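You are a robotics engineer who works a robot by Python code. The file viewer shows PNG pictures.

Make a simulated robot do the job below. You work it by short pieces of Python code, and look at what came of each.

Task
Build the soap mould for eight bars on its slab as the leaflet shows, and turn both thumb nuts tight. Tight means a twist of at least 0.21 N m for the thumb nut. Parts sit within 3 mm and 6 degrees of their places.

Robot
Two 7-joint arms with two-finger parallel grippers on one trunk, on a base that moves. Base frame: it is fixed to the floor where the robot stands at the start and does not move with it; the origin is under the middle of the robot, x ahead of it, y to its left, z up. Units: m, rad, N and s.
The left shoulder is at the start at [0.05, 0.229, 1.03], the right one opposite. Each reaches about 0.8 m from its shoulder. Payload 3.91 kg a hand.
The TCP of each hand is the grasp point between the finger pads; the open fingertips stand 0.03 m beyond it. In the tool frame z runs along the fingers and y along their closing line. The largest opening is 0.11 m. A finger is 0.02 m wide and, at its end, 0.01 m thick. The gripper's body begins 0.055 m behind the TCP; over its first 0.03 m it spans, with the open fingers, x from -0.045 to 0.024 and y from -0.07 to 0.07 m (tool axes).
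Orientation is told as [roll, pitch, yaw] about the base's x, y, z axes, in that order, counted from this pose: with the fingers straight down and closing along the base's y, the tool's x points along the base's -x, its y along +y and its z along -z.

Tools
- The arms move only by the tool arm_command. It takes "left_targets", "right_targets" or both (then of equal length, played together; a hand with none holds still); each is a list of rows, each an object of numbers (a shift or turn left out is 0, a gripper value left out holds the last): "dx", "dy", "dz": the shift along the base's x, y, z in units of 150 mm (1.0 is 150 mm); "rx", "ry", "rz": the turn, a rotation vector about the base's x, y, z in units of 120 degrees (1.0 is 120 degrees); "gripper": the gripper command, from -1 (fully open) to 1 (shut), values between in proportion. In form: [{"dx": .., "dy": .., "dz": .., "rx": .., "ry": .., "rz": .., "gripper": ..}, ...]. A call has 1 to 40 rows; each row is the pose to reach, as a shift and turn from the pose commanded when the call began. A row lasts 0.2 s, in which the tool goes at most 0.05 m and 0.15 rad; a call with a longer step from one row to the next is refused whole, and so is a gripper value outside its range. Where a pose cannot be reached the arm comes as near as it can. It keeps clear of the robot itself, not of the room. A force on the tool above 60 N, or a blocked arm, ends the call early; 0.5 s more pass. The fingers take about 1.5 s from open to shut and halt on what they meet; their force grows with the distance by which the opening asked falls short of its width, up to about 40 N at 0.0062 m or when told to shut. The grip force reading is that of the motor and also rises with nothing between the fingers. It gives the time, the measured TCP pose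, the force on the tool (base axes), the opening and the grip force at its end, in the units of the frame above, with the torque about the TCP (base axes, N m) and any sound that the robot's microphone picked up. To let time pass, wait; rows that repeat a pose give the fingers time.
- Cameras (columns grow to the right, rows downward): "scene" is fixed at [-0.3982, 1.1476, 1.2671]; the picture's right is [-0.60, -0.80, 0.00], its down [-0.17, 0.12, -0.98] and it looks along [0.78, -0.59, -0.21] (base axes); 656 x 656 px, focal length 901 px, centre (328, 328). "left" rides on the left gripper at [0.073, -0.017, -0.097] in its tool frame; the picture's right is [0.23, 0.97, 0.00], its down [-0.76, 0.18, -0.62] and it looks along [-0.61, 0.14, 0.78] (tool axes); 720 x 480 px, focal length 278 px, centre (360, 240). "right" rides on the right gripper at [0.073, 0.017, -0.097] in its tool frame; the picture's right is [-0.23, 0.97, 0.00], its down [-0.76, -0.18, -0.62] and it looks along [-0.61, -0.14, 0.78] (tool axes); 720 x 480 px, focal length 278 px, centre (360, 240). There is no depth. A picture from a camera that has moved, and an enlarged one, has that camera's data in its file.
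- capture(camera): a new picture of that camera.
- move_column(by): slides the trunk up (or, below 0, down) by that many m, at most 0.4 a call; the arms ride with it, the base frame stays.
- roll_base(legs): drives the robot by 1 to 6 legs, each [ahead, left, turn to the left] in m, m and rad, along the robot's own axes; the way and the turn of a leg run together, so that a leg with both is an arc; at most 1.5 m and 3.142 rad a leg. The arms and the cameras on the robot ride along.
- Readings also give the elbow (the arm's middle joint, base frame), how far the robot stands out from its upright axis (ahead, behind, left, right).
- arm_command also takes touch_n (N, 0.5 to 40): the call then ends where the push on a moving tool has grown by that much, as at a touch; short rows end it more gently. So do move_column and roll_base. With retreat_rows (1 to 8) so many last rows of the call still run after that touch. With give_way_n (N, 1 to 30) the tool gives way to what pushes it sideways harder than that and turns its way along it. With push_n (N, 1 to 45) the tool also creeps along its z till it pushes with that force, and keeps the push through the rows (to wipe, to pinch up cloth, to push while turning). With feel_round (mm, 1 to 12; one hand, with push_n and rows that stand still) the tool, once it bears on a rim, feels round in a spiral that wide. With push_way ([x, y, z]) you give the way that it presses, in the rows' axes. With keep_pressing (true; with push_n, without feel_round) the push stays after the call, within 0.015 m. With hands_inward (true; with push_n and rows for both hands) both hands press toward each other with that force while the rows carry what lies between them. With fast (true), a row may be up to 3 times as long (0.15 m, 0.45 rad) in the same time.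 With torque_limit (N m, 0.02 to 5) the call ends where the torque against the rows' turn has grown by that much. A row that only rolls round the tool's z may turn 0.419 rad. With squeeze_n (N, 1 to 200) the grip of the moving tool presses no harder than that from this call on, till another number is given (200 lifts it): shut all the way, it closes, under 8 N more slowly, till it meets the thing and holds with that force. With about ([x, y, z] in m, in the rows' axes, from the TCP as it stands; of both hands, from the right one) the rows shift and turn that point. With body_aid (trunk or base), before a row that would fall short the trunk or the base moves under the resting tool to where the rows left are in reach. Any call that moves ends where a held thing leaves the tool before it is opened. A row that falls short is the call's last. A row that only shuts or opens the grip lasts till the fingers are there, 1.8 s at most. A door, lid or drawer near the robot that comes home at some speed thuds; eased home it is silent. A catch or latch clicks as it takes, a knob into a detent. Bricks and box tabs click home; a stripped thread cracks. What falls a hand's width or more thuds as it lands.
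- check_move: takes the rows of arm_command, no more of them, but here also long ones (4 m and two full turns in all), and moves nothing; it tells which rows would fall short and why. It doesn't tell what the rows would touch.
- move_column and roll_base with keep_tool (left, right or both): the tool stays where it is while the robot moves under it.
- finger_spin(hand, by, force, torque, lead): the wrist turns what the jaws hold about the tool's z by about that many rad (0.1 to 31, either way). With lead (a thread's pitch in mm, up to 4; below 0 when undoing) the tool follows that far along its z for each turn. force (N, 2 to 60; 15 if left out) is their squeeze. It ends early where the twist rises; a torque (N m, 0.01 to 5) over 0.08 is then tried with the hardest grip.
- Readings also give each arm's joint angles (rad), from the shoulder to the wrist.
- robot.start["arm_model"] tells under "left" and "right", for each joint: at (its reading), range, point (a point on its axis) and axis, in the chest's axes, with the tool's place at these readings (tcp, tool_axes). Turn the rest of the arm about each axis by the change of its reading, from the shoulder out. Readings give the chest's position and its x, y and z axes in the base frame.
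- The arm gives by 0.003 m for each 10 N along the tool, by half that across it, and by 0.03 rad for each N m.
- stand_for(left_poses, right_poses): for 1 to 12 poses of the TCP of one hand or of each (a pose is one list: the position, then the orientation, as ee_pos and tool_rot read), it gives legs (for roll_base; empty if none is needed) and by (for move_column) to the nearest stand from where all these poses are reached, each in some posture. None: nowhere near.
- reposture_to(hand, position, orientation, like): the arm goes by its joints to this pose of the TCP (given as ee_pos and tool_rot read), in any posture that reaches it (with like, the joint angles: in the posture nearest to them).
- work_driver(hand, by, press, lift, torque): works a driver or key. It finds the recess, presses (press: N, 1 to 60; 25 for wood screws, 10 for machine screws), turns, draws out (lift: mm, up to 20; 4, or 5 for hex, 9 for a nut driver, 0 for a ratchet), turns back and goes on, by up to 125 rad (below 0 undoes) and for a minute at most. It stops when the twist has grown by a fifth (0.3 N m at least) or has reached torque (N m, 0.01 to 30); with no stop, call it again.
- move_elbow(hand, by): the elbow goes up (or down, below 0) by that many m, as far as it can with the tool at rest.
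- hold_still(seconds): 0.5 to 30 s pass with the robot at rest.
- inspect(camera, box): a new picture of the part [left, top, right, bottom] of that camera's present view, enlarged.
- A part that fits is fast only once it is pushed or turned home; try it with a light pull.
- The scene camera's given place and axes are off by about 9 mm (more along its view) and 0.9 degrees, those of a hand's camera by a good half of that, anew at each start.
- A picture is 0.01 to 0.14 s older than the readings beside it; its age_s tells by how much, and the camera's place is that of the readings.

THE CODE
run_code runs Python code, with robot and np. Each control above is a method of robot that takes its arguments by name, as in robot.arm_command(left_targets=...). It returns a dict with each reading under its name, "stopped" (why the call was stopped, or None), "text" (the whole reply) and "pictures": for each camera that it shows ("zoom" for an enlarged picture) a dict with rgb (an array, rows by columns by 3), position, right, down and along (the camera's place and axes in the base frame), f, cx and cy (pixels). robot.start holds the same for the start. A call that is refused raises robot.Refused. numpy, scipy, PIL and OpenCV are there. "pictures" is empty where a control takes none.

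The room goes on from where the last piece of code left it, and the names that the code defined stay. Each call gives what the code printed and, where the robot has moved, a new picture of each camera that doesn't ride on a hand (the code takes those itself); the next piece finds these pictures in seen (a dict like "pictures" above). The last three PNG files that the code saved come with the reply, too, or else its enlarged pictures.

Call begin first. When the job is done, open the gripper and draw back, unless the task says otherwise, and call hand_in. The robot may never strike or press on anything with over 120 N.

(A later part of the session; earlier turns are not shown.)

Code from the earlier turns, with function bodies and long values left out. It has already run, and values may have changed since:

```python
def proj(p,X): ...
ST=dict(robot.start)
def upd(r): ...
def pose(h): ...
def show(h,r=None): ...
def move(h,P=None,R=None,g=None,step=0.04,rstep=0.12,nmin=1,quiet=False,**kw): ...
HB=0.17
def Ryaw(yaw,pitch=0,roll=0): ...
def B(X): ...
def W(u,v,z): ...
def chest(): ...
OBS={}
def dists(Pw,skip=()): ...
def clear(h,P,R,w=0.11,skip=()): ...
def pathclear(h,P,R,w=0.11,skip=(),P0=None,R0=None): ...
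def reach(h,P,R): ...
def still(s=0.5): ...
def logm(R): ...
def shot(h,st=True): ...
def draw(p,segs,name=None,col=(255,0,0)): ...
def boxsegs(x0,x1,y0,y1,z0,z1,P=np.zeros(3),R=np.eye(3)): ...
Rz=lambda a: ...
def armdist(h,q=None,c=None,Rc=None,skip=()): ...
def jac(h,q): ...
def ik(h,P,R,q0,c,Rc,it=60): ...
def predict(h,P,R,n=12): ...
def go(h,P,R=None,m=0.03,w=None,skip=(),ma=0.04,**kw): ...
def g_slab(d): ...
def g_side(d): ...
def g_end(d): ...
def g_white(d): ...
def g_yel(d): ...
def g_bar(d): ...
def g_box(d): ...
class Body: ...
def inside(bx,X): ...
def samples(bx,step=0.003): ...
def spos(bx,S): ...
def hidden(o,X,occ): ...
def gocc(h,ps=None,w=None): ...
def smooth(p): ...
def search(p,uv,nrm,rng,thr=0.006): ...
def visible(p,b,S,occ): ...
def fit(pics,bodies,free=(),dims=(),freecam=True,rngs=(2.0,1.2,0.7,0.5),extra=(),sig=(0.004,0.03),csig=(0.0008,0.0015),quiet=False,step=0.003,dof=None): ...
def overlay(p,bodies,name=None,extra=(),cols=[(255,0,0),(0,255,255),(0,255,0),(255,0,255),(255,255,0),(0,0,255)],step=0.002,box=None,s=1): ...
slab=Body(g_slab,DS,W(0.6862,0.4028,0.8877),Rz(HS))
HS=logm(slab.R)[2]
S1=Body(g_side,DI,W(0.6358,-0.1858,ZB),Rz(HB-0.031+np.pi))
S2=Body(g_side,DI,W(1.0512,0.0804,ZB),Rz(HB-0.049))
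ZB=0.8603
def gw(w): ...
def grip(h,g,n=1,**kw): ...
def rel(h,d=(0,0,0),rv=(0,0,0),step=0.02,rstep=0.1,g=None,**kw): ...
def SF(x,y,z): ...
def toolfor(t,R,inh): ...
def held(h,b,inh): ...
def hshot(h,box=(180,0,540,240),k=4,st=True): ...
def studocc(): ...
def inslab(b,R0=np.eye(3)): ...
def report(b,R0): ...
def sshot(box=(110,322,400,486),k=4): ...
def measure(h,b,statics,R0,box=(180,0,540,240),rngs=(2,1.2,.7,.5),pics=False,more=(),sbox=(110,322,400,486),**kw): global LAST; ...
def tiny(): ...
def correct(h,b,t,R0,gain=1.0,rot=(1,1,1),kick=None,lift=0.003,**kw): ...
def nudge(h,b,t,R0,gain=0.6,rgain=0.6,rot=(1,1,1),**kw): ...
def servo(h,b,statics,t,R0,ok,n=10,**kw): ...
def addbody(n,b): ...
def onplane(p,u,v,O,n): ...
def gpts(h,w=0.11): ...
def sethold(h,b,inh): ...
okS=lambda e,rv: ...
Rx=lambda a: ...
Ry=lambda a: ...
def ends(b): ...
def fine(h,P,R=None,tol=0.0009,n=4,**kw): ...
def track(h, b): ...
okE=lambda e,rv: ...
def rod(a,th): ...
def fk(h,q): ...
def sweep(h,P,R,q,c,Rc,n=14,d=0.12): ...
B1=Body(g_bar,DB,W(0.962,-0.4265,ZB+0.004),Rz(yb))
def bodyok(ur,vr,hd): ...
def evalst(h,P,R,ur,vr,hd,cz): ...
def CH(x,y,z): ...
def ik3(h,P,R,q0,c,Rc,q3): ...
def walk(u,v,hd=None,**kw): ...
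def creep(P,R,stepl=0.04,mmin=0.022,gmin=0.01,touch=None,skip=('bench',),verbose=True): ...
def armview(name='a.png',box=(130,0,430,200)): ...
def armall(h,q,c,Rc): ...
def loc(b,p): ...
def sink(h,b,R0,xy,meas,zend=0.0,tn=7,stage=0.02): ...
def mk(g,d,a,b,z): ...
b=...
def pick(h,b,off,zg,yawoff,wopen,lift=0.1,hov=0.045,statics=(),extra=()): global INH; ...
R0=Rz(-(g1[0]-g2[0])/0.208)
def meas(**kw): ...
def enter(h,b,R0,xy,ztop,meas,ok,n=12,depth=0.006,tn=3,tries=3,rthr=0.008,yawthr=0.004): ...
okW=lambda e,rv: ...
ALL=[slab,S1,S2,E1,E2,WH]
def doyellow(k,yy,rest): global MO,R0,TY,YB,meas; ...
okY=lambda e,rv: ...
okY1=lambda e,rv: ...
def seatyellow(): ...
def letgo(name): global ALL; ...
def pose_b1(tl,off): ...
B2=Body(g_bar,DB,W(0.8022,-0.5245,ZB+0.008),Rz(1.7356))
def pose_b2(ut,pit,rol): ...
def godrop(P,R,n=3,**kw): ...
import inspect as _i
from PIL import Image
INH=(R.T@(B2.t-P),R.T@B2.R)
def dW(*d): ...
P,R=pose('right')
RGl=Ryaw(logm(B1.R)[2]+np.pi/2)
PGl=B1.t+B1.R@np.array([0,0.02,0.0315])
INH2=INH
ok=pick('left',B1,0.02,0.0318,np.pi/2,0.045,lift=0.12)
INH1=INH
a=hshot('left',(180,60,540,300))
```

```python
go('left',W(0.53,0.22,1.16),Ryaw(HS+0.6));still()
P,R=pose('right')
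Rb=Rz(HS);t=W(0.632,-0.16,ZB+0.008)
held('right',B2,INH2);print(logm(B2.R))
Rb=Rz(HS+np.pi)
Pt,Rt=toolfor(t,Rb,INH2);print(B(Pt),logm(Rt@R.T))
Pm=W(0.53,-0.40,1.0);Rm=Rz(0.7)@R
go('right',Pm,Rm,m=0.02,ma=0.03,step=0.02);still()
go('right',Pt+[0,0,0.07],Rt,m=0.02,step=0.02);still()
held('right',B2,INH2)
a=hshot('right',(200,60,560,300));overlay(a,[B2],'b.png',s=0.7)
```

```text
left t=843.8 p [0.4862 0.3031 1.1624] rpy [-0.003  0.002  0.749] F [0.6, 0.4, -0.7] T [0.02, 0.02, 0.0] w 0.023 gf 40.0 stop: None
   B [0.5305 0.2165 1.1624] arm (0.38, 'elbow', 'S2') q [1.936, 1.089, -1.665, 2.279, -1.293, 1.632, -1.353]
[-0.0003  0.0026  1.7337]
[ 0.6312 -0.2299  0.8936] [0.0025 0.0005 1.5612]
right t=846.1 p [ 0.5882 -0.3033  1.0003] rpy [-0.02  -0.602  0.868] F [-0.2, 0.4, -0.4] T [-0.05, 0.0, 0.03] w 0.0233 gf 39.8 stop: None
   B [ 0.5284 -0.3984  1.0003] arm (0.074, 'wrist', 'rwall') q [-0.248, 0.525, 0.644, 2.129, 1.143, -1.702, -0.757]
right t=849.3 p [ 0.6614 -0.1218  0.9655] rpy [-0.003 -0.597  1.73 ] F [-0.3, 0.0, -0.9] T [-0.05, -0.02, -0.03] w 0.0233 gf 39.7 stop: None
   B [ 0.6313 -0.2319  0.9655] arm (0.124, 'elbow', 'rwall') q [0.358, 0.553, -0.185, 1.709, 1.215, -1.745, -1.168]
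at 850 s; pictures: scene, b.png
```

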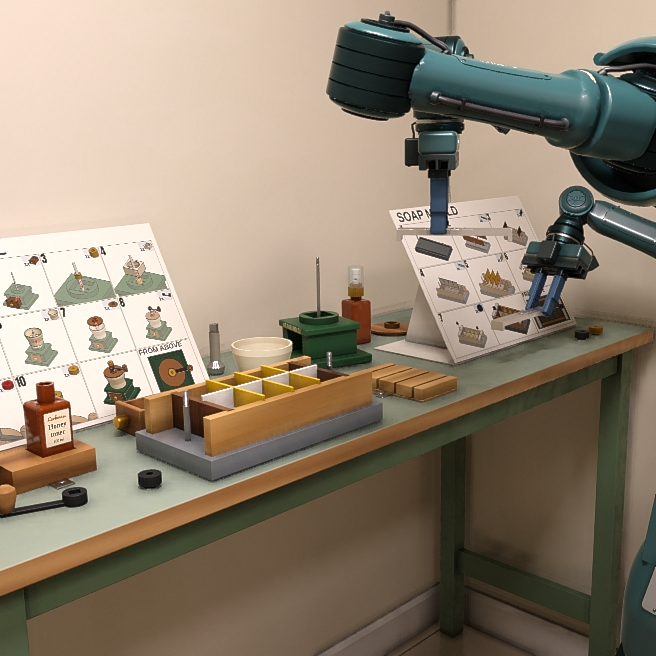

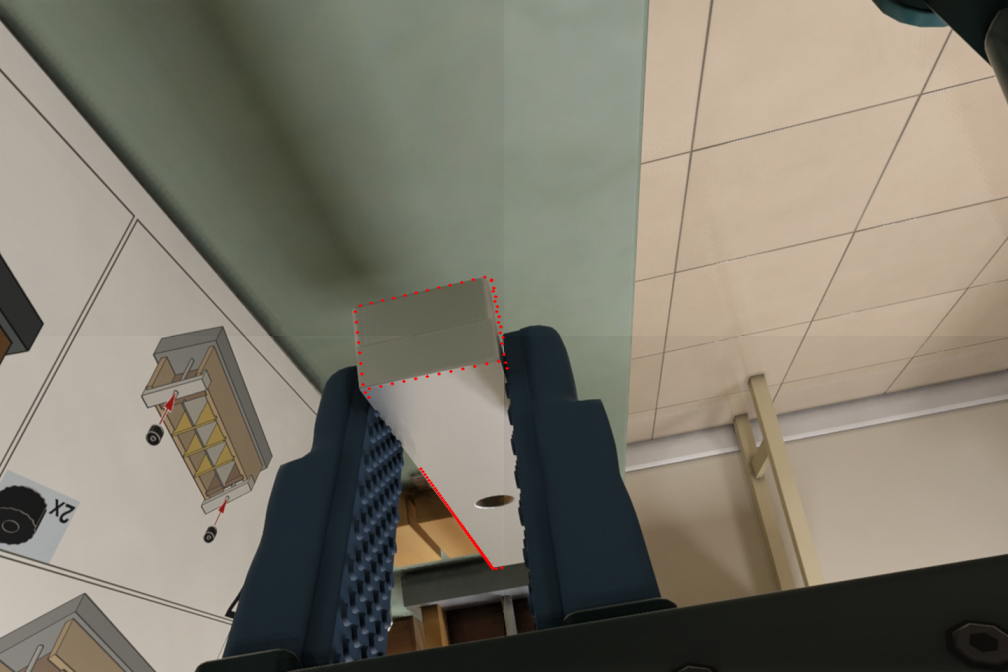

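```python
go('right',Pt+[0,0,0.012],Rt,m=0.005,step=0.015);still()
r=move('right',Pt+[0,0,-0.003],Rt,step=0.001,touch_n=2);still();show('right')
held('right',B2,INH2);print(B(B2.t),logm(B2.R))
if r['stopped'] or B2.t[2]<ZB+0.0085:
    grip('right',gw(0.04),n=2);still()
    sethold('right',None,None)
    P,R=pose('right')
    rel('right',[0,0,0.05],step=0.01,touch_n=4);still()
    B2.t[2]=ZB+0.008;B2.R=Rz(logm(B2.R)[2])
    a=hshot('right',(200,20,560,260))
    fit([a],[B2],free=[0],freecam=False,dof=[.002,.002,.0003,.001,.001,.01],quiet=True);print(B(B2.t),logm(B2.R))
    overlay(a,[B2],'b.png',s=0.7)
```

```text
right t=851.7 p [ 0.6618 -0.1175  0.9046] rpy [-0.008 -0.601  1.73 ] F [-0.3, -0.4, -0.5] T [-0.03, -0.01, -0.05] w 0.0233 gf 40.3 stop: None
   B [ 0.6324 -0.2278  0.9046] arm (0.113, 'wrist', 'soapleaf') q [0.297, 0.524, -0.225, 1.602, 1.159, -1.618, -1.286]
right t=855.8 p [ 0.6603 -0.1198  0.8932] rpy [-0.007 -0.605  1.73 ] F [0.0, -0.3, 0.3] T [0.05, -0.02, -0.04] w 0.0233 gf 40.1 stop: stopped in row 15 (right hand): the force on the tool changed by as much as was asked; the commanded pose now lies on the row's line, as far along as the tool got
right t=856.3 p [ 0.6594 -0.1205  0.893 ] rpy [-0.009 -0.605  1.73 ] F [0.7, 0.1, 0.3] T [0.07, 0.01, -0.02] w 0.0233 gf 39.8 stop: None
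[ 0.6303 -0.1604  0.868 ] [ 0.0009  0.0052 -2.9879]
right t=857.0 p [ 0.6593 -0.1204  0.8929] rpy [-0.007 -0.605  1.73 ] F [0.1, -0.3, 0.4] T [-0.02, -0.01, -0.03] w 0.04 gf 0.1 stop: None
right t=860.0 p [ 0.6612 -0.1205  0.9407] rpy [-0.009 -0.605  1.73 ] F [-0.9, 0.2, 0.5] T [-0.04, 0.04, 0.01] w 0.04 gf 0.0 stop: None
[ 0.6309 -0.1596  0.8678] [ 0.0001  0.     -2.9863]
at 861 s; pictures: scene, b.png
```

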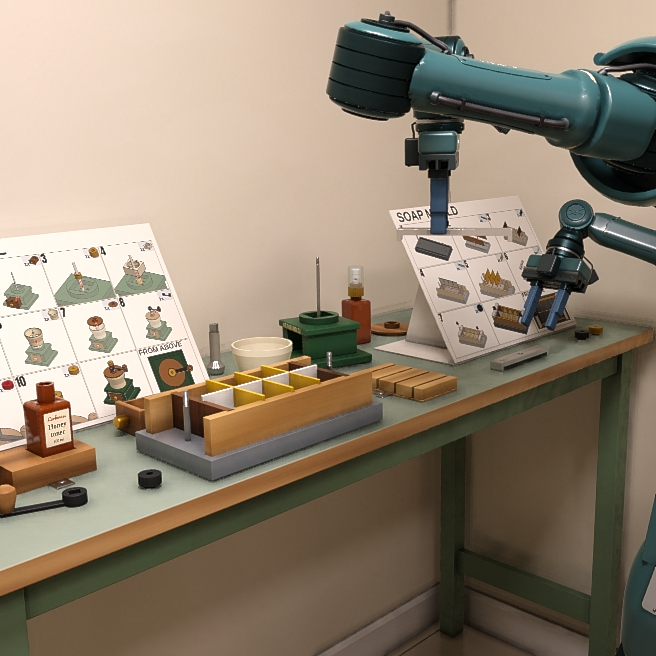

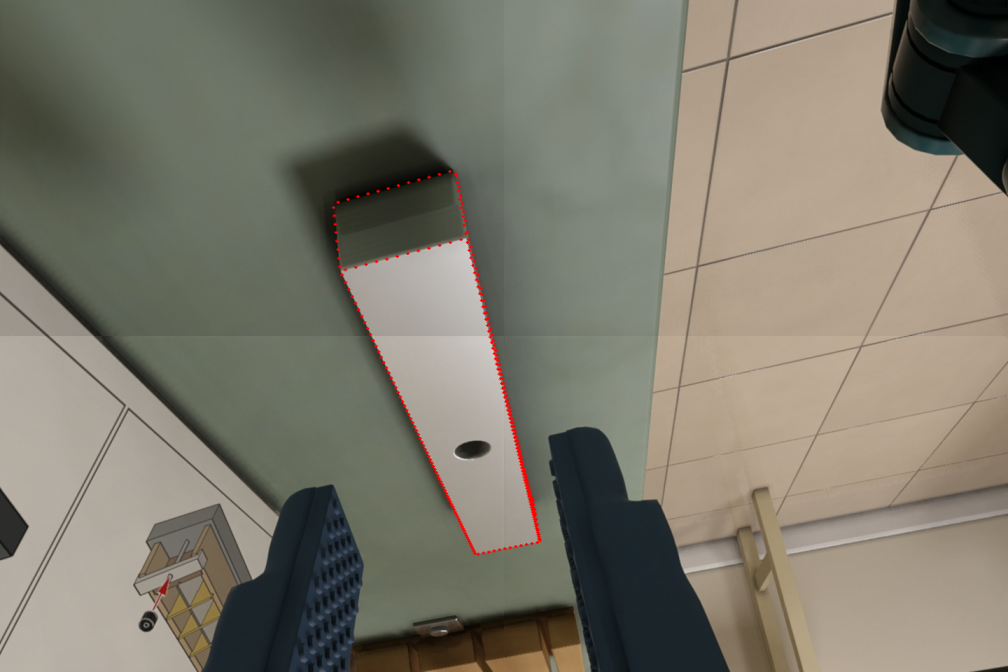

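```python
B2.R=Rz(logm(B2.R)[2]+np.pi);B2.t[2]=ZB+0.008
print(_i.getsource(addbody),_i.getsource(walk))
addbody('B2',B2)
P,R=pose('right')
go('right',P+dW(-0.03,0,0.12),R,m=0.01);still()
upd(robot.move_elbow(hand='right',by=0.12));print(ST['right_joint angles'],armdist('right'))
print(reach('right',W(0.55,-0.2,1.13),Ryaw(HS+0.7)),predict('right',W(0.55,-0.2,1.13),Ryaw(HS+0.7)))
print([j['range'] for j in robot.start['arm_model']['right']['joints']] if 'joints' in robot.start['arm_model']['right'] else robot.start['arm_model']['right'])
```

```text
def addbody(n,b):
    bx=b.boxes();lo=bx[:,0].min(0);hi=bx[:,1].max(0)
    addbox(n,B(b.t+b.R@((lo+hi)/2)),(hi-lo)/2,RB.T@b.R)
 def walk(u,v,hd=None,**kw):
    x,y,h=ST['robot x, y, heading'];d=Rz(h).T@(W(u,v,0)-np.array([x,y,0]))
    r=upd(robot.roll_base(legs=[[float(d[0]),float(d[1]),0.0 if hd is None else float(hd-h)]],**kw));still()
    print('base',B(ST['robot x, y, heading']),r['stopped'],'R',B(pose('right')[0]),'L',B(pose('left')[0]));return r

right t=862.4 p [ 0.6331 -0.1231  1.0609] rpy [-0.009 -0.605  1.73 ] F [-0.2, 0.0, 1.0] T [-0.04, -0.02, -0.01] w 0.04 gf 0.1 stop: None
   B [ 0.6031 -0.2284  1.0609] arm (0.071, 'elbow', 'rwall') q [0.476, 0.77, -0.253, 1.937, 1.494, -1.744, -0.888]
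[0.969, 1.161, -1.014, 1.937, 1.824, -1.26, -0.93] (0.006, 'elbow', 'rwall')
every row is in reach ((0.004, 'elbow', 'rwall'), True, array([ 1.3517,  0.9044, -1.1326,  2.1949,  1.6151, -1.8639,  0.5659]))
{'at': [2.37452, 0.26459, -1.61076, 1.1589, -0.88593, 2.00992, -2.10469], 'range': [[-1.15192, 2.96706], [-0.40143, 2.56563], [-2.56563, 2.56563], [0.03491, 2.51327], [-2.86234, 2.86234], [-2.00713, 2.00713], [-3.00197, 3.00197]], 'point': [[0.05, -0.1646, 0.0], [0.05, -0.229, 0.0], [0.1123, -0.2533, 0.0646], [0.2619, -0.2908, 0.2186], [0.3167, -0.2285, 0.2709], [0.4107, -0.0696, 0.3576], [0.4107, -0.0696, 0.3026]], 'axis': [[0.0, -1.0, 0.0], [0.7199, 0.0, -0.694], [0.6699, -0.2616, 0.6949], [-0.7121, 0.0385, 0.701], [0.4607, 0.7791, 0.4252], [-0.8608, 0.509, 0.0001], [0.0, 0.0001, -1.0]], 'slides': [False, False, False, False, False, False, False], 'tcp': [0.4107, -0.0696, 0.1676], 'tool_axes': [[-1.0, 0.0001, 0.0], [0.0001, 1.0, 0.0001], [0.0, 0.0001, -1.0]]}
at 864 s; pictures: scene
```

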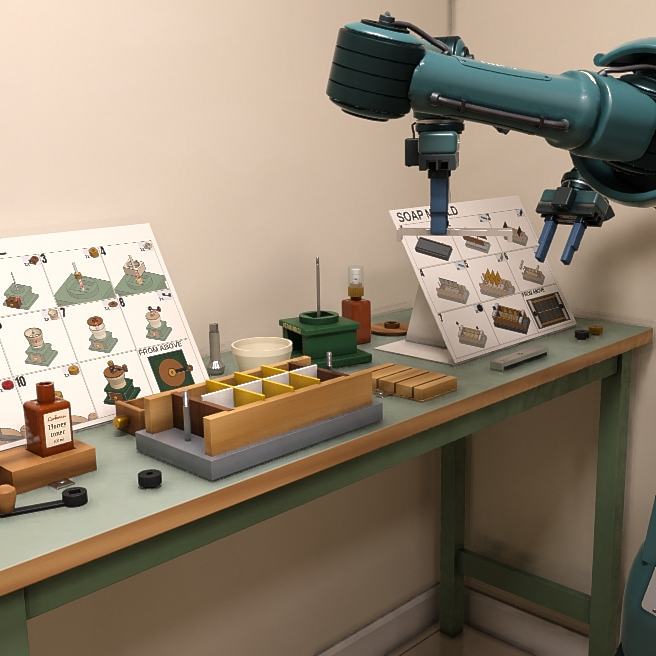

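```python
print(ST.get('stopped'),B(ST['right_elbow']) if 'right_elbow' in ST else [k for k in ST])
walk(0.196,0.15)
print(armdist('right'),armdist('left'))
go('right',W(0.55,-0.05,1.13),Ryaw(HS+0.7));still()
walk(0.26,0.385,0.16);print(chest()[0],armdist('right'),armdist('left'))
```

```text
None [ 0.3562 -0.5126  1.1983]
base [0.1955 0.1547 0.155 ] None R [ 0.605  -0.0728  1.0617] L [0.529  0.3718 1.1637]
(0.159, 'elbow', 'rwall') (0.378, 'wrist', 'Y2')
right t=869.4 p [0.5495 0.043  1.1316] rpy [-0.001 -0.003  0.853] F [-0.1, 0.1, -0.2] T [-0.01, 0.03, 0.0] w 0.04 gf 0.1 stop: None
   B [ 0.5489 -0.0506  1.1316] arm (0.199, 'elbow', 'rwall') q [1.365, 0.929, -1.148, 2.203, 1.62, -1.848, 0.555]
base [0.2564 0.3787 0.156 ] None R [0.6136 0.1767 1.1312] L [0.5932 0.5981 1.1631]
[0.192  0.4171 1.2703] (0.291, 'elbow', 'soapleaf') (0.318, 'fore', 'post')
at 873 s; pictures: scene
```

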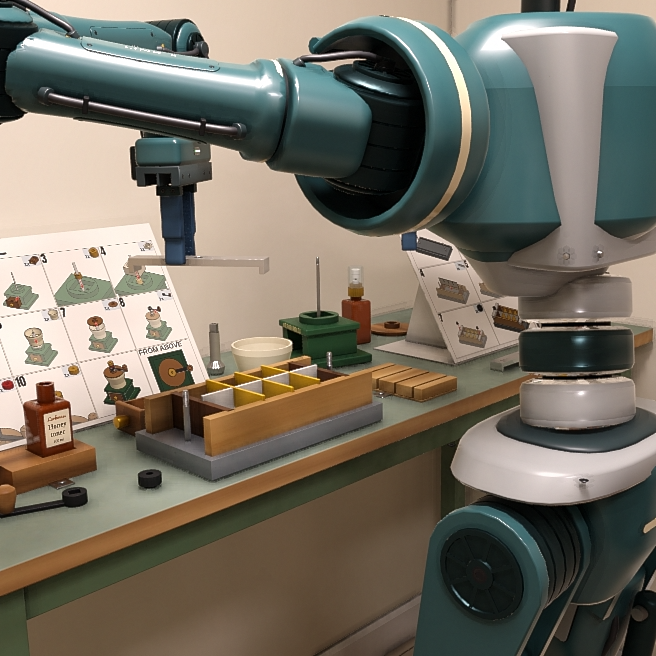

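```python
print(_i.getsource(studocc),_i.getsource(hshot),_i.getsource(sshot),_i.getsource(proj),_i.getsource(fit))
R0=Rz(-np.pi/2)
Pt,Rt=toolfor(SF(0,0.129,0.105),slab.R@R0,INH1);print(logm(Rt@Ryaw(HS).T),slab.R.T@(Pt-slab.t))
go('left',Pt+[0,0,0.06],Rt);still()
go('left',Pt,Rt,m=0.015,step=0.02);still()
go('right',SF(0.02,-0.07,0.16),Ryaw(HS+0.7),g=1);still()
held('left',B1,INH1)
a=hshot('left',(180,0,540,240));b=shot('right')
overlay(a,ALL+[B1],'a.png',s=0.7,extra=studocc());overlay(b,ALL+[B1],'b.png',s=1,extra=studocc())
```

```text
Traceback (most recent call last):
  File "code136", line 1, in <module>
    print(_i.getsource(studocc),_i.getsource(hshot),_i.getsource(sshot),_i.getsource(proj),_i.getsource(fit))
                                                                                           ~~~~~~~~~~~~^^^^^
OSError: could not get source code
at 873 s; pictures: none, as the robot has not moved
```

```python
R0=Rz(-np.pi/2)
Pt,Rt=toolfor(SF(0,0.129,0.105),slab.R@R0,INH1);print(logm(Rt@Ryaw(HS).T),slab.R.T@(Pt-slab.t))
go('left',Pt+[0,0,0.06],Rt);still()
go('left',Pt,Rt,m=0.015,step=0.02);still()
go('right',SF(0.02,-0.07,0.16),Ryaw(HS+0.7),g=1);still()
held('left',B1,INH1)
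a=hshot('left',(180,0,540,240));b=shot('right')
overlay(a,ALL+[B1],'a.png',s=0.7,extra=studocc());overlay(b,ALL+[B1],'b.png',s=1,extra=studocc())
```

```text
[0. 0. 0.] [0.0199 0.129  0.1375]
left t=874.7 p [0.6065 0.6438 1.0843] rpy [-0.003  0.001  0.155] F [0.3, -0.6, -1.1] T [0.03, -0.03, 0.0] w 0.023 gf 39.8 stop: None
   B [0.7067 0.5319 1.0843] arm (0.231, 'fore', 'post') q [1.712, 0.712, -1.737, 1.843, -1.487, 1.471, -2.026]
left t=876.2 p [0.6121 0.6438 1.0248] rpy [-0.002  0.     0.149] F [-0.6, -0.8, -1.2] T [-0.01, -0.02, -0.01] w 0.023 gf 40.0 stop: None
   B [0.7122 0.531  1.0248] arm (0.19, 'fore', 'post') q [1.6, 0.693, -1.785, 1.805, -1.593, 1.374, -2.037]
right t=878.1 p [0.6379 0.4485 1.0437] rpy [-0.003 -0.001  0.858] F [1.1, 0.0, -0.1] T [0.03, 0.01, 0.0] w 0.0 gf 30.8 stop: None
   B [0.7046 0.3341 1.0437] arm (0.222, 'elbow', 'soapleaf') q [1.34, 0.36, -1.408, 1.665, 1.361, -1.67, 0.576]
at 880 s; pictures: scene, a.png, b.png
```

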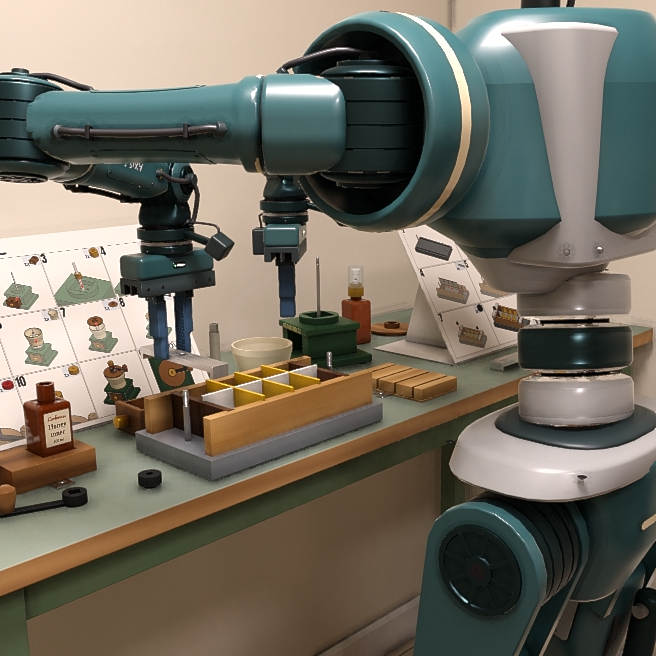

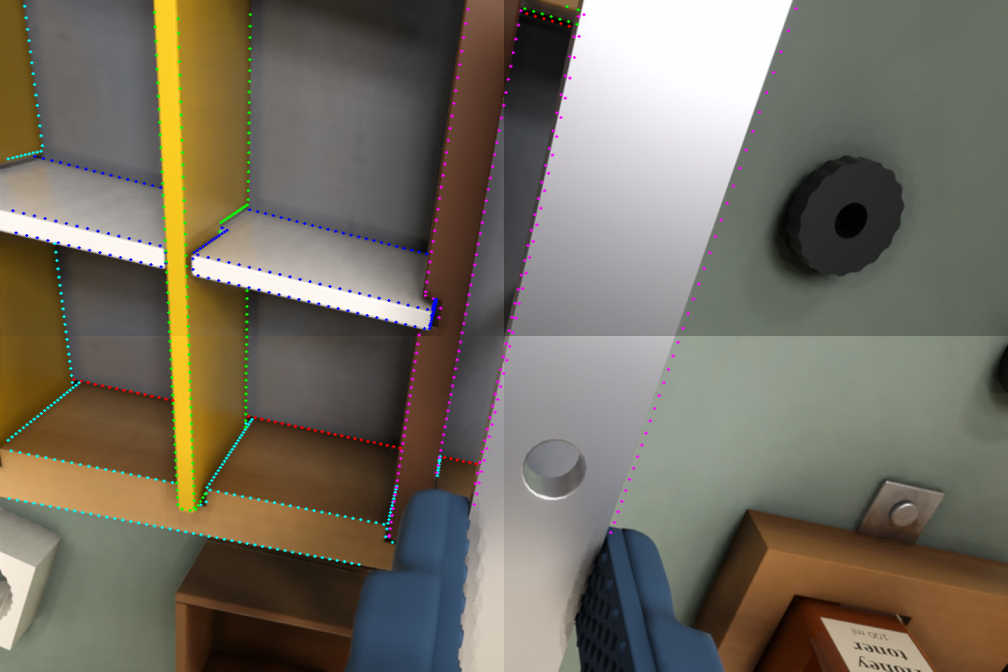

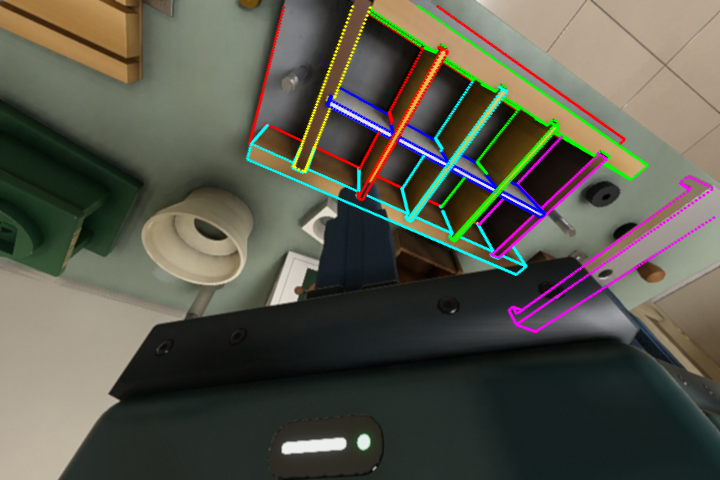

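```python
go('right',SF(0.025,-0.045,0.15),Ryaw(HS+0.85,-0.35));still()
Pt,Rt=toolfor(SF(0,0.129,0.078),slab.R@R0,INH1)
go('left',Pt,Rt,m=0.004,step=0.01,skip=('studL',));still()
held('left',B1,INH1)
b=shot('right')
def boxfor(p,pts,w=240,h=160):
    uv=np.array([proj(p,X) for X in pts]);c=(uv.min(0)+uv.max(0))/2
    x0=int(np.clip(c[0]-w/2,0,p['rgb'].shape[1]-w));y0=int(np.clip(c[1]-h/2,0,p['rgb'].shape[0]-h));print(uv.min(0),uv.max(0));return (x0,y0,x0+w,y0+h)
bx=boxfor(b,[SF(x,0.129,z) for x in(-.08,.08) for z in (0.04,0.085)],360,240)
MO=[('right',bx)]
meas=lambda **kw: measure('left',B1,ALL,R0,box=(180,0,540,240),more=MO,sbox=(110,322,400,486),**kw)
meas(pics=True)
```

```text
right t=881.4 p [0.6418 0.4701 1.043 ] rpy [-0.001 -0.344  1.006] F [0.0, 0.3, -0.3] T [0.0, 0.0, 0.02] w 0.0 gf 30.9 stop: None
   B [0.7121 0.3547 1.043 ] arm (0.216, 'elbow', 'soapleaf') q [1.258, 0.476, -1.379, 1.855, 1.154, -1.384, 0.494]
left t=882.9 p [0.6088 0.6434 0.9976] rpy [-0.003  0.     0.159] F [0.5, 0.2, -0.2] T [0.0, -0.03, -0.01] w 0.023 gf 39.8 stop: None
   B [0.7089 0.5311 0.9976] arm (0.174, 'fore', 'post') q [1.548, 0.688, -1.817, 1.798, -1.648, 1.319, -2.018]
[449.9282 103.2785] [654.5015 248.664 ]
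fit n=2878 inl=0.91 {0: [30, 26, 464], 1: [71, 157, 211], 2: [9, 93, 246], 3: [56, 95, 79], 4: [0, 0, 75], 5: [89, 146, 133], 6: [0, 11, 84], 7: [12, 89, 84], 8: [105, 107, 49], 9: [68, 145, 144]}
 body 9 moved [-0.9 -1.3 -0.2  6.1  4.6 -1.4] sd [0.07 0.07 0.05 0.82 2.92 1.19]
 cams [[1.1, -0.3, -0.5, -1.8, -0.8, 0.1], [0.3, -0.4, 0.0, -0.3, -1.5, 1.1], [-0.0, -0.2, -0.0, -0.1, 0.1, 0.4]]
in slab: t(mm) [ -1.2  129.36  77.42] rv(mrad) [ 1.6 -6.1  4.4]
at 884 s; pictures: scene, a.png, b.png, c.png
```

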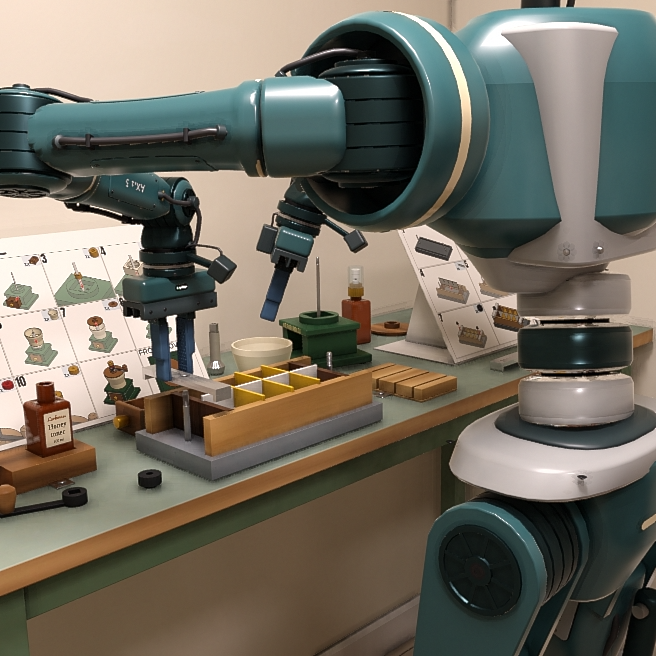

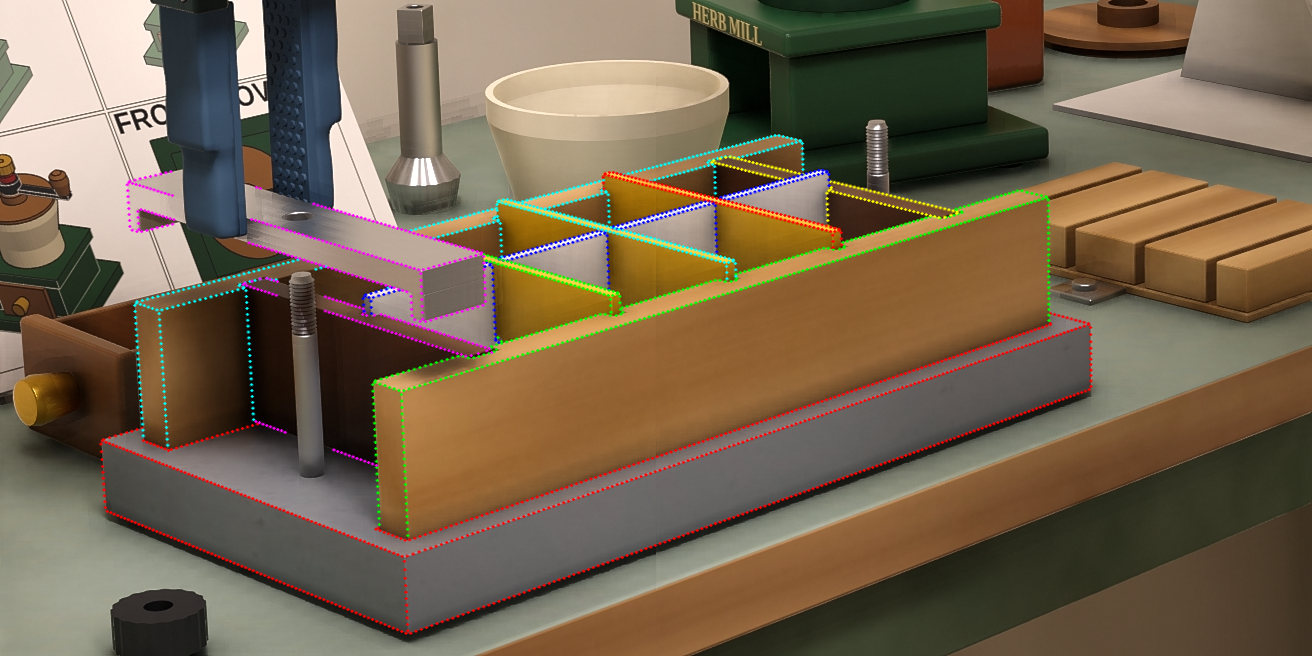

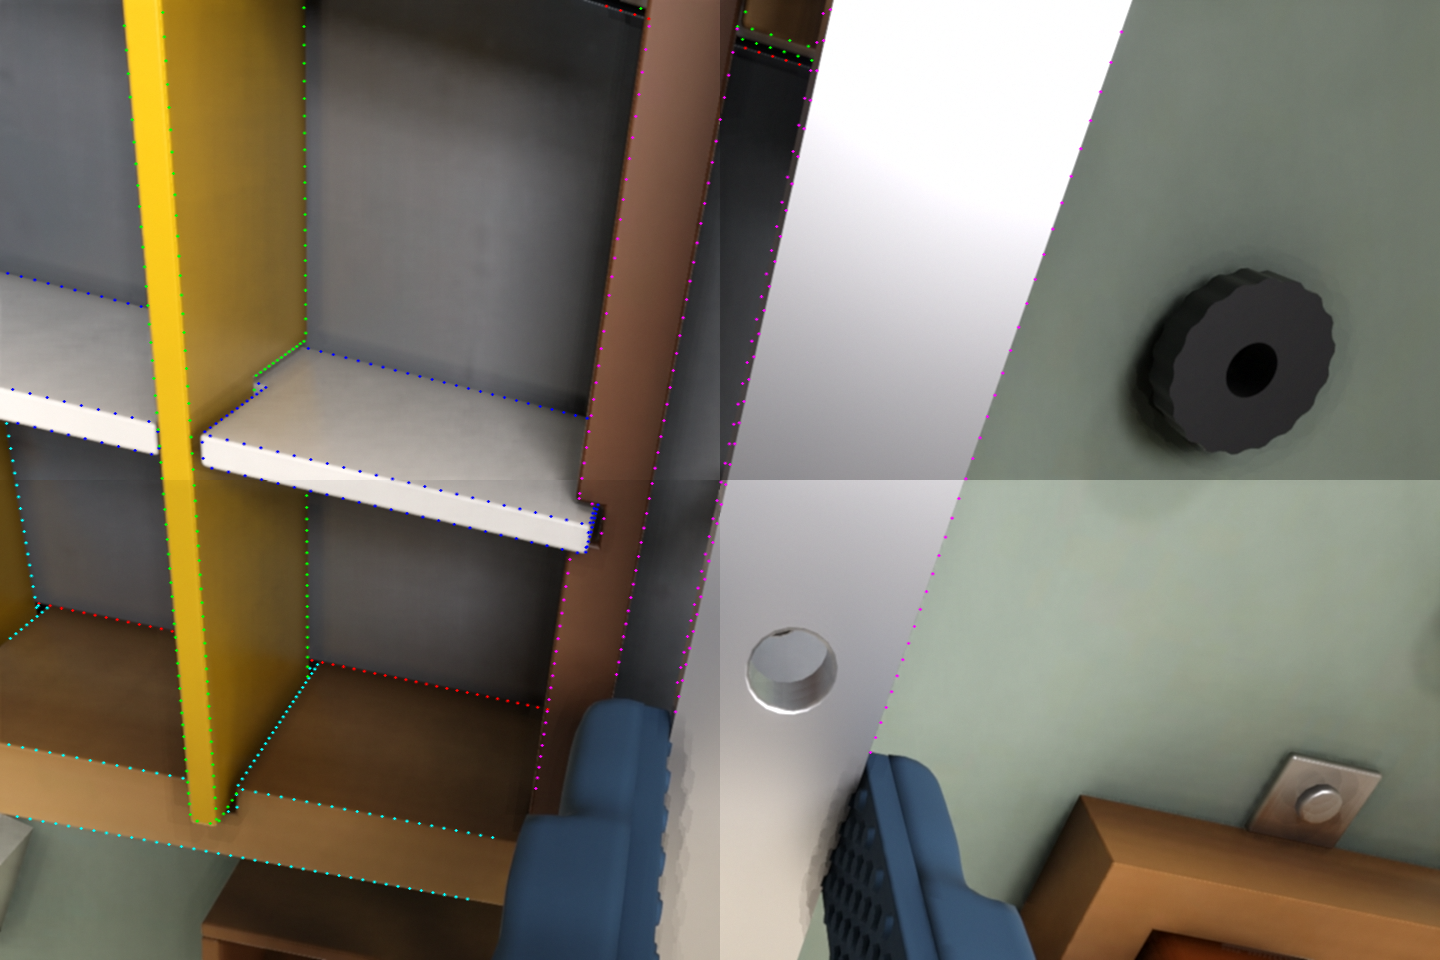

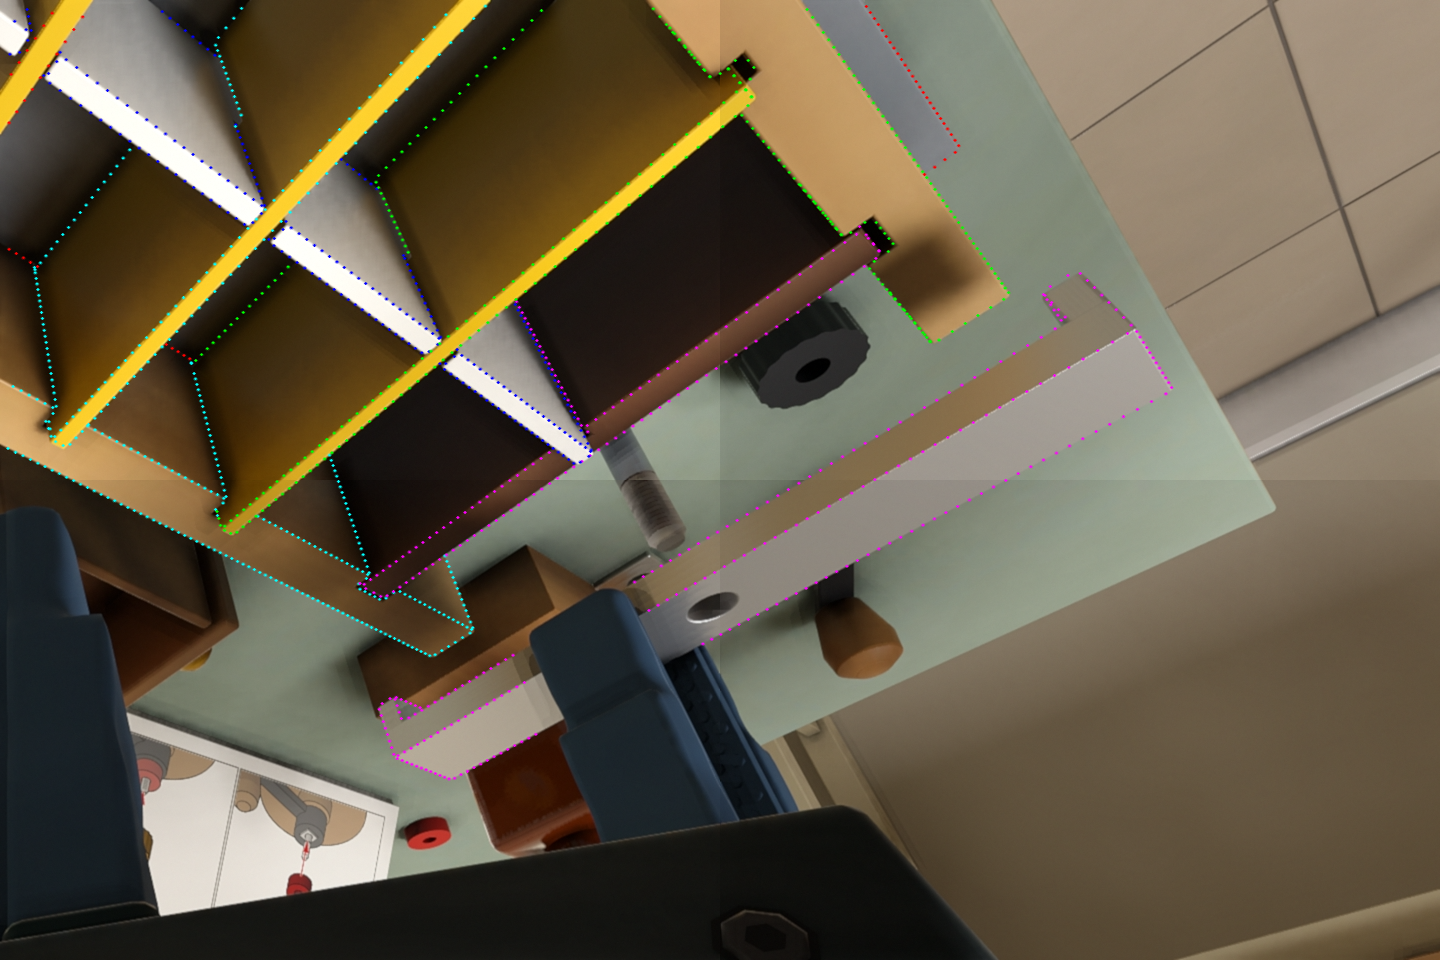

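```python
import cv2
def circ(c,R,r,n=40): 
    a=np.linspace(0,2*np.pi,n,endpoint=False);return [c+R@np.array([r*np.cos(t),r*np.sin(t),0]) for t in a]
def drawc(p,curves,X,hw=70,k=5):
    u,v=proj(p,X);x0,y0=int(u-hw),int(v-hw)
    im=np.array(Image.fromarray(p['rgb']).crop((x0,y0,x0+2*hw,y0+2*hw)).resize((2*hw*k,2*hw*k),Image.BICUBIC))
    for pts,col in curves:
        for P_ in pts:
            a,b_=proj(p,P_);cv2.circle(im,(int(round((a-x0)*k)),int(round((b_-y0)*k))),1,col,-1)
    return im
def studc(y,x=0,r=0.004):
    return [(circ(SF(x,y,z),slab.R,rr),(255,0,0)) for z,rr in[(0,r),(0.047,r),(0.063,r),(0.066,r*0.6)]]
cur=studc(0.129)+[(circ(B1.t+B1.R@[0,0,z],B1.R,0.0045),(0,255,0)) for z in (0,0.008)]
ims=[drawc(LAST[0],cur,SF(0,.129,.065),hw=70),drawc(LAST[2],cur,SF(0,.129,.068),hw=87,k=4),drawc(LAST[1],cur,B1.t,hw=87,k=4)]
h=min(i.shape[0] for i in ims)
Image.fromarray(np.hstack([i[:h] for i in ims])).save('a.png')
Image.fromarray(drawc(LAST[0],cur,SF(0,.129,.0),hw=50)).save('b.png')
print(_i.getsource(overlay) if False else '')
```

```text
at 884 s; pictures: b.png
```

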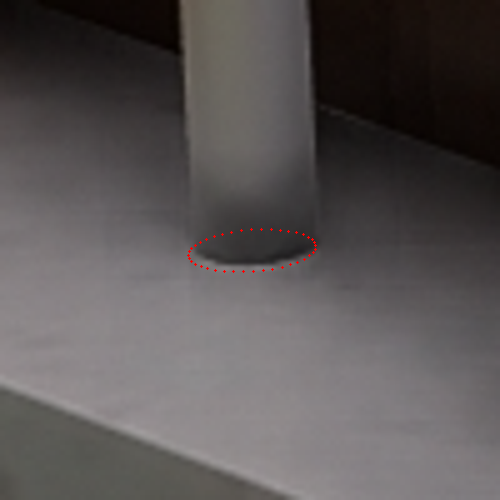

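```python
for i,n in zip(ims,'abc'): Image.fromarray(i).save(n+'.png')
```

```text
at 884 s; pictures: a.png, b.png, c.png
```

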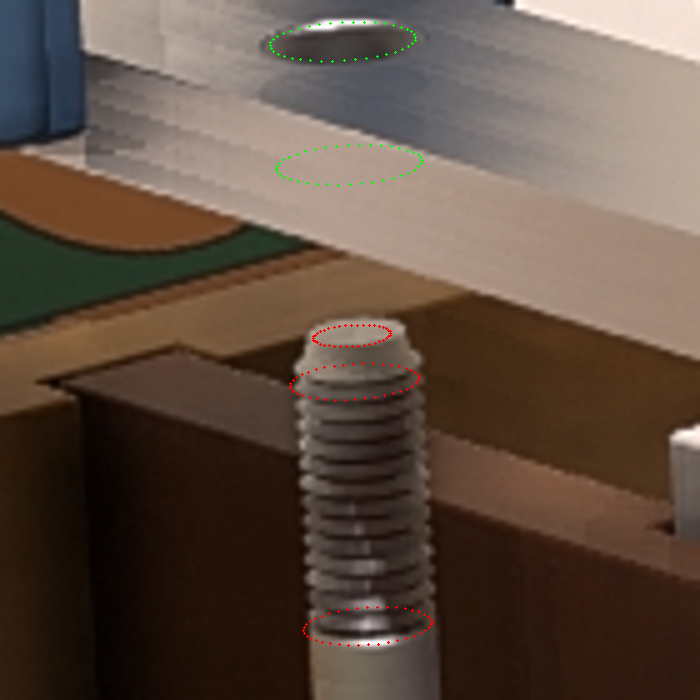

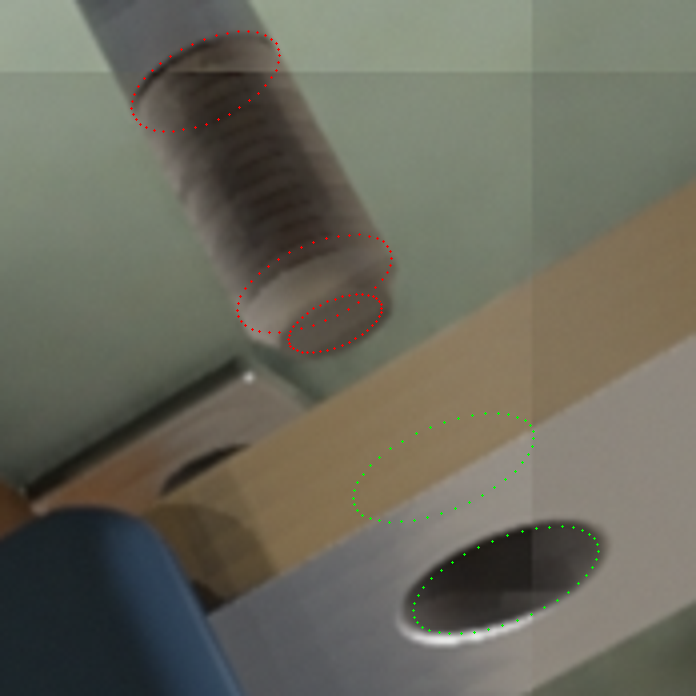

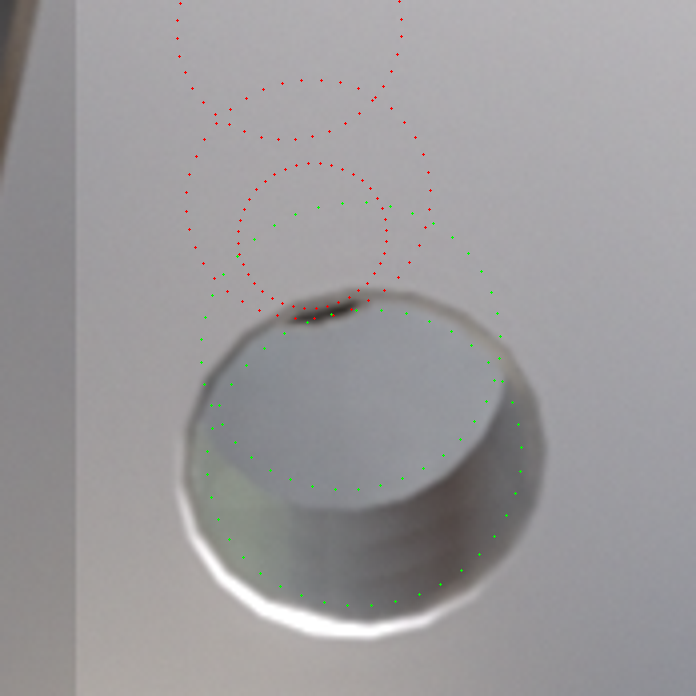

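```python
okb=lambda e,rv: abs(e[0])<0.0006 and abs(e[1])<0.0007 and abs(rv[2])<0.012 and abs(rv[1])<0.012
res=enter('left',B1,R0,(0.0,0.1289),0.0665,meas,okb,depth=0.007,tn=3,yawthr=0.007);print(res)
show('left')
overlay(LAST[0],ALL+[B1],'a.png',extra=studocc(),s=0.7);overlay(LAST[2],ALL+[B1],'b.png',extra=studocc(),s=0.7)
```

```text
in slab: t(mm) [ -0.54 129.78  69.28] rv(mrad) [ 0.4 -5.9  4.1]
in slab: t(mm) [ -0.51 128.31  68.04] rv(mrad) [ 0.5 -5.9  4.2]
left t=889.2 p [0.6087 0.6418 0.9799] rpy [-0.003  0.     0.159] F [-0.1, -0.6, -0.4] T [0.02, 0.01, -0.01] w 0.023 gf 39.8 stop: None
in slab: t(mm) [ -0.49 128.1   60.43] rv(mrad) [ 1.3 -5.9  4.2]
True
left t=890.2 p [0.6086 0.6416 0.98  ] rpy [-0.003  0.     0.159] F [0.5, 0.4, -1.1] T [0.01, -0.03, 0.0] w 0.023 gf 39.9 stop: None
at 890 s; pictures: scene, a.png, b.png
```

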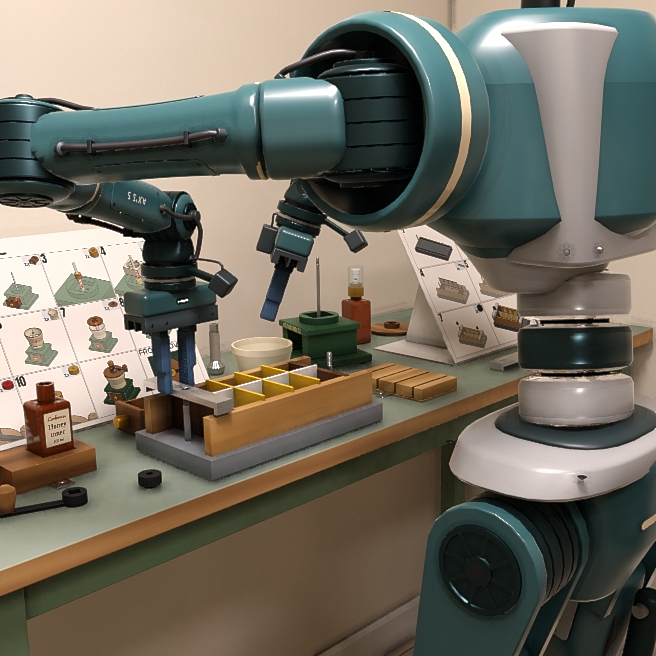

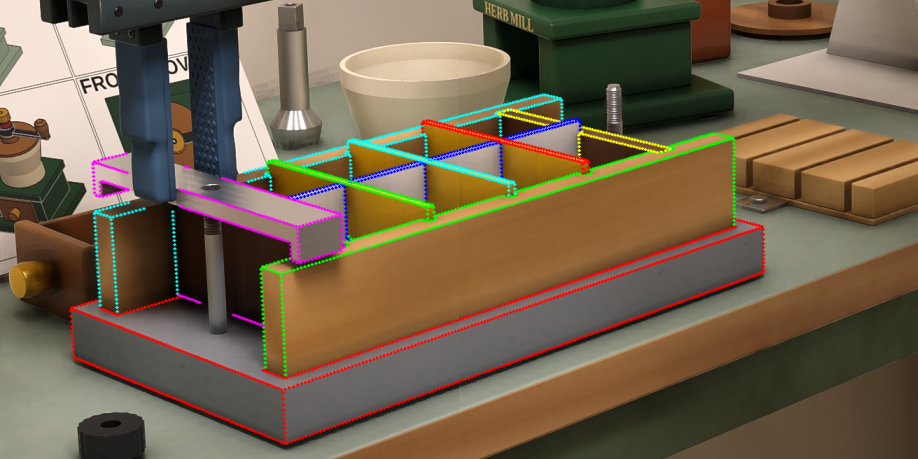

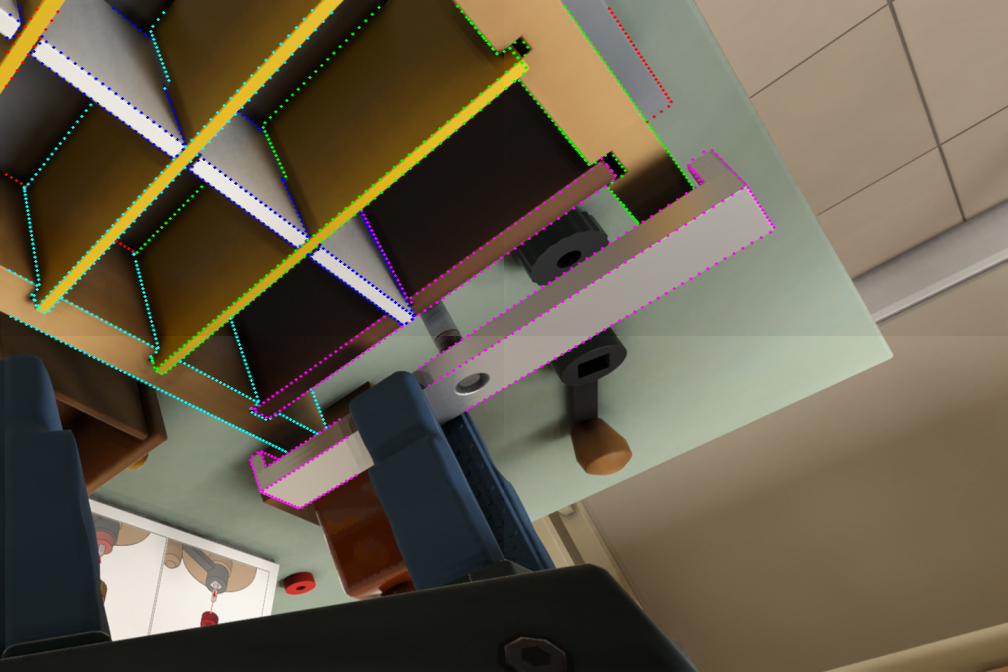

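```python
for s_ in (S1,S2):
    bx=s_.boxes();lo=bx[:,0].min(0);hi=bx[:,1].max(0)
    pts=[slab.R.T@(s_.t+s_.R@np.array([x,y,hi[2]])-slab.t) for x in(lo[0],hi[0]) for y in (lo[1],hi[1])];print(np.round(np.array(pts)*1000,1))
B1.ref=pose('left')
r=rel('left',slab.R@np.array([0.0003,0.0004,-0.009]),step=0.001,touch_n=3);still();track('left',B1)
t,rv=meas(quiet=True,rngs=(3,2,1.2,.7,.5))
if not r['stopped']:
    B1.ref=pose('left')
    r=rel('left',[0,0,-(t[2]-0.047+0.003)],step=0.001,touch_n=4);still();track('left',B1)
    t,rv=meas(quiet=True,rngs=(3,2,1.2,.7,.5))
overlay(LAST[0],ALL+[B1],'a.png',extra=studocc(),s=0.7);overlay(LAST[2],ALL+[B1],'b.png',extra=studocc(),s=0.7)
```

```text
[[  69.5  145.    46.9]
 [  68.7 -144.    47.1]
 [  55.6  145.    46.9]
 [  54.9 -144.    47.1]]
[[ -69.5 -144.2   47.1]
 [ -69.5  144.8   46.9]
 [ -55.6 -144.2   47.2]
 [ -55.7  144.8   47. ]]
left t=892.6 p [0.608  0.6448 0.9717] rpy [-0.003  0.     0.159] F [0.0, -0.1, -0.5] T [0.01, 0.01, -0.04] w 0.023 gf 39.7 stop: None
in slab: t(mm) [  0.46 129.42  51.68] rv(mrad) [ 1.2 -5.4  4.2]
left t=895.7 p [0.6097 0.644  0.9685] rpy [-0.002  0.005  0.157] F [-0.2, 0.1, 0.4] T [0.0, -0.01, -0.02] w 0.023 gf 39.8 stop: stopped in row 8 (left hand): the force on the tool changed by as much as was asked; the commanded pose now lies on the row's line, as far along as the tool got
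in slab: t(mm) [ -0.63 128.66  47.51] rv(mrad) [ 8.6 -3.6  3.3]
at 897 s; pictures: scene, a.png, b.png
```

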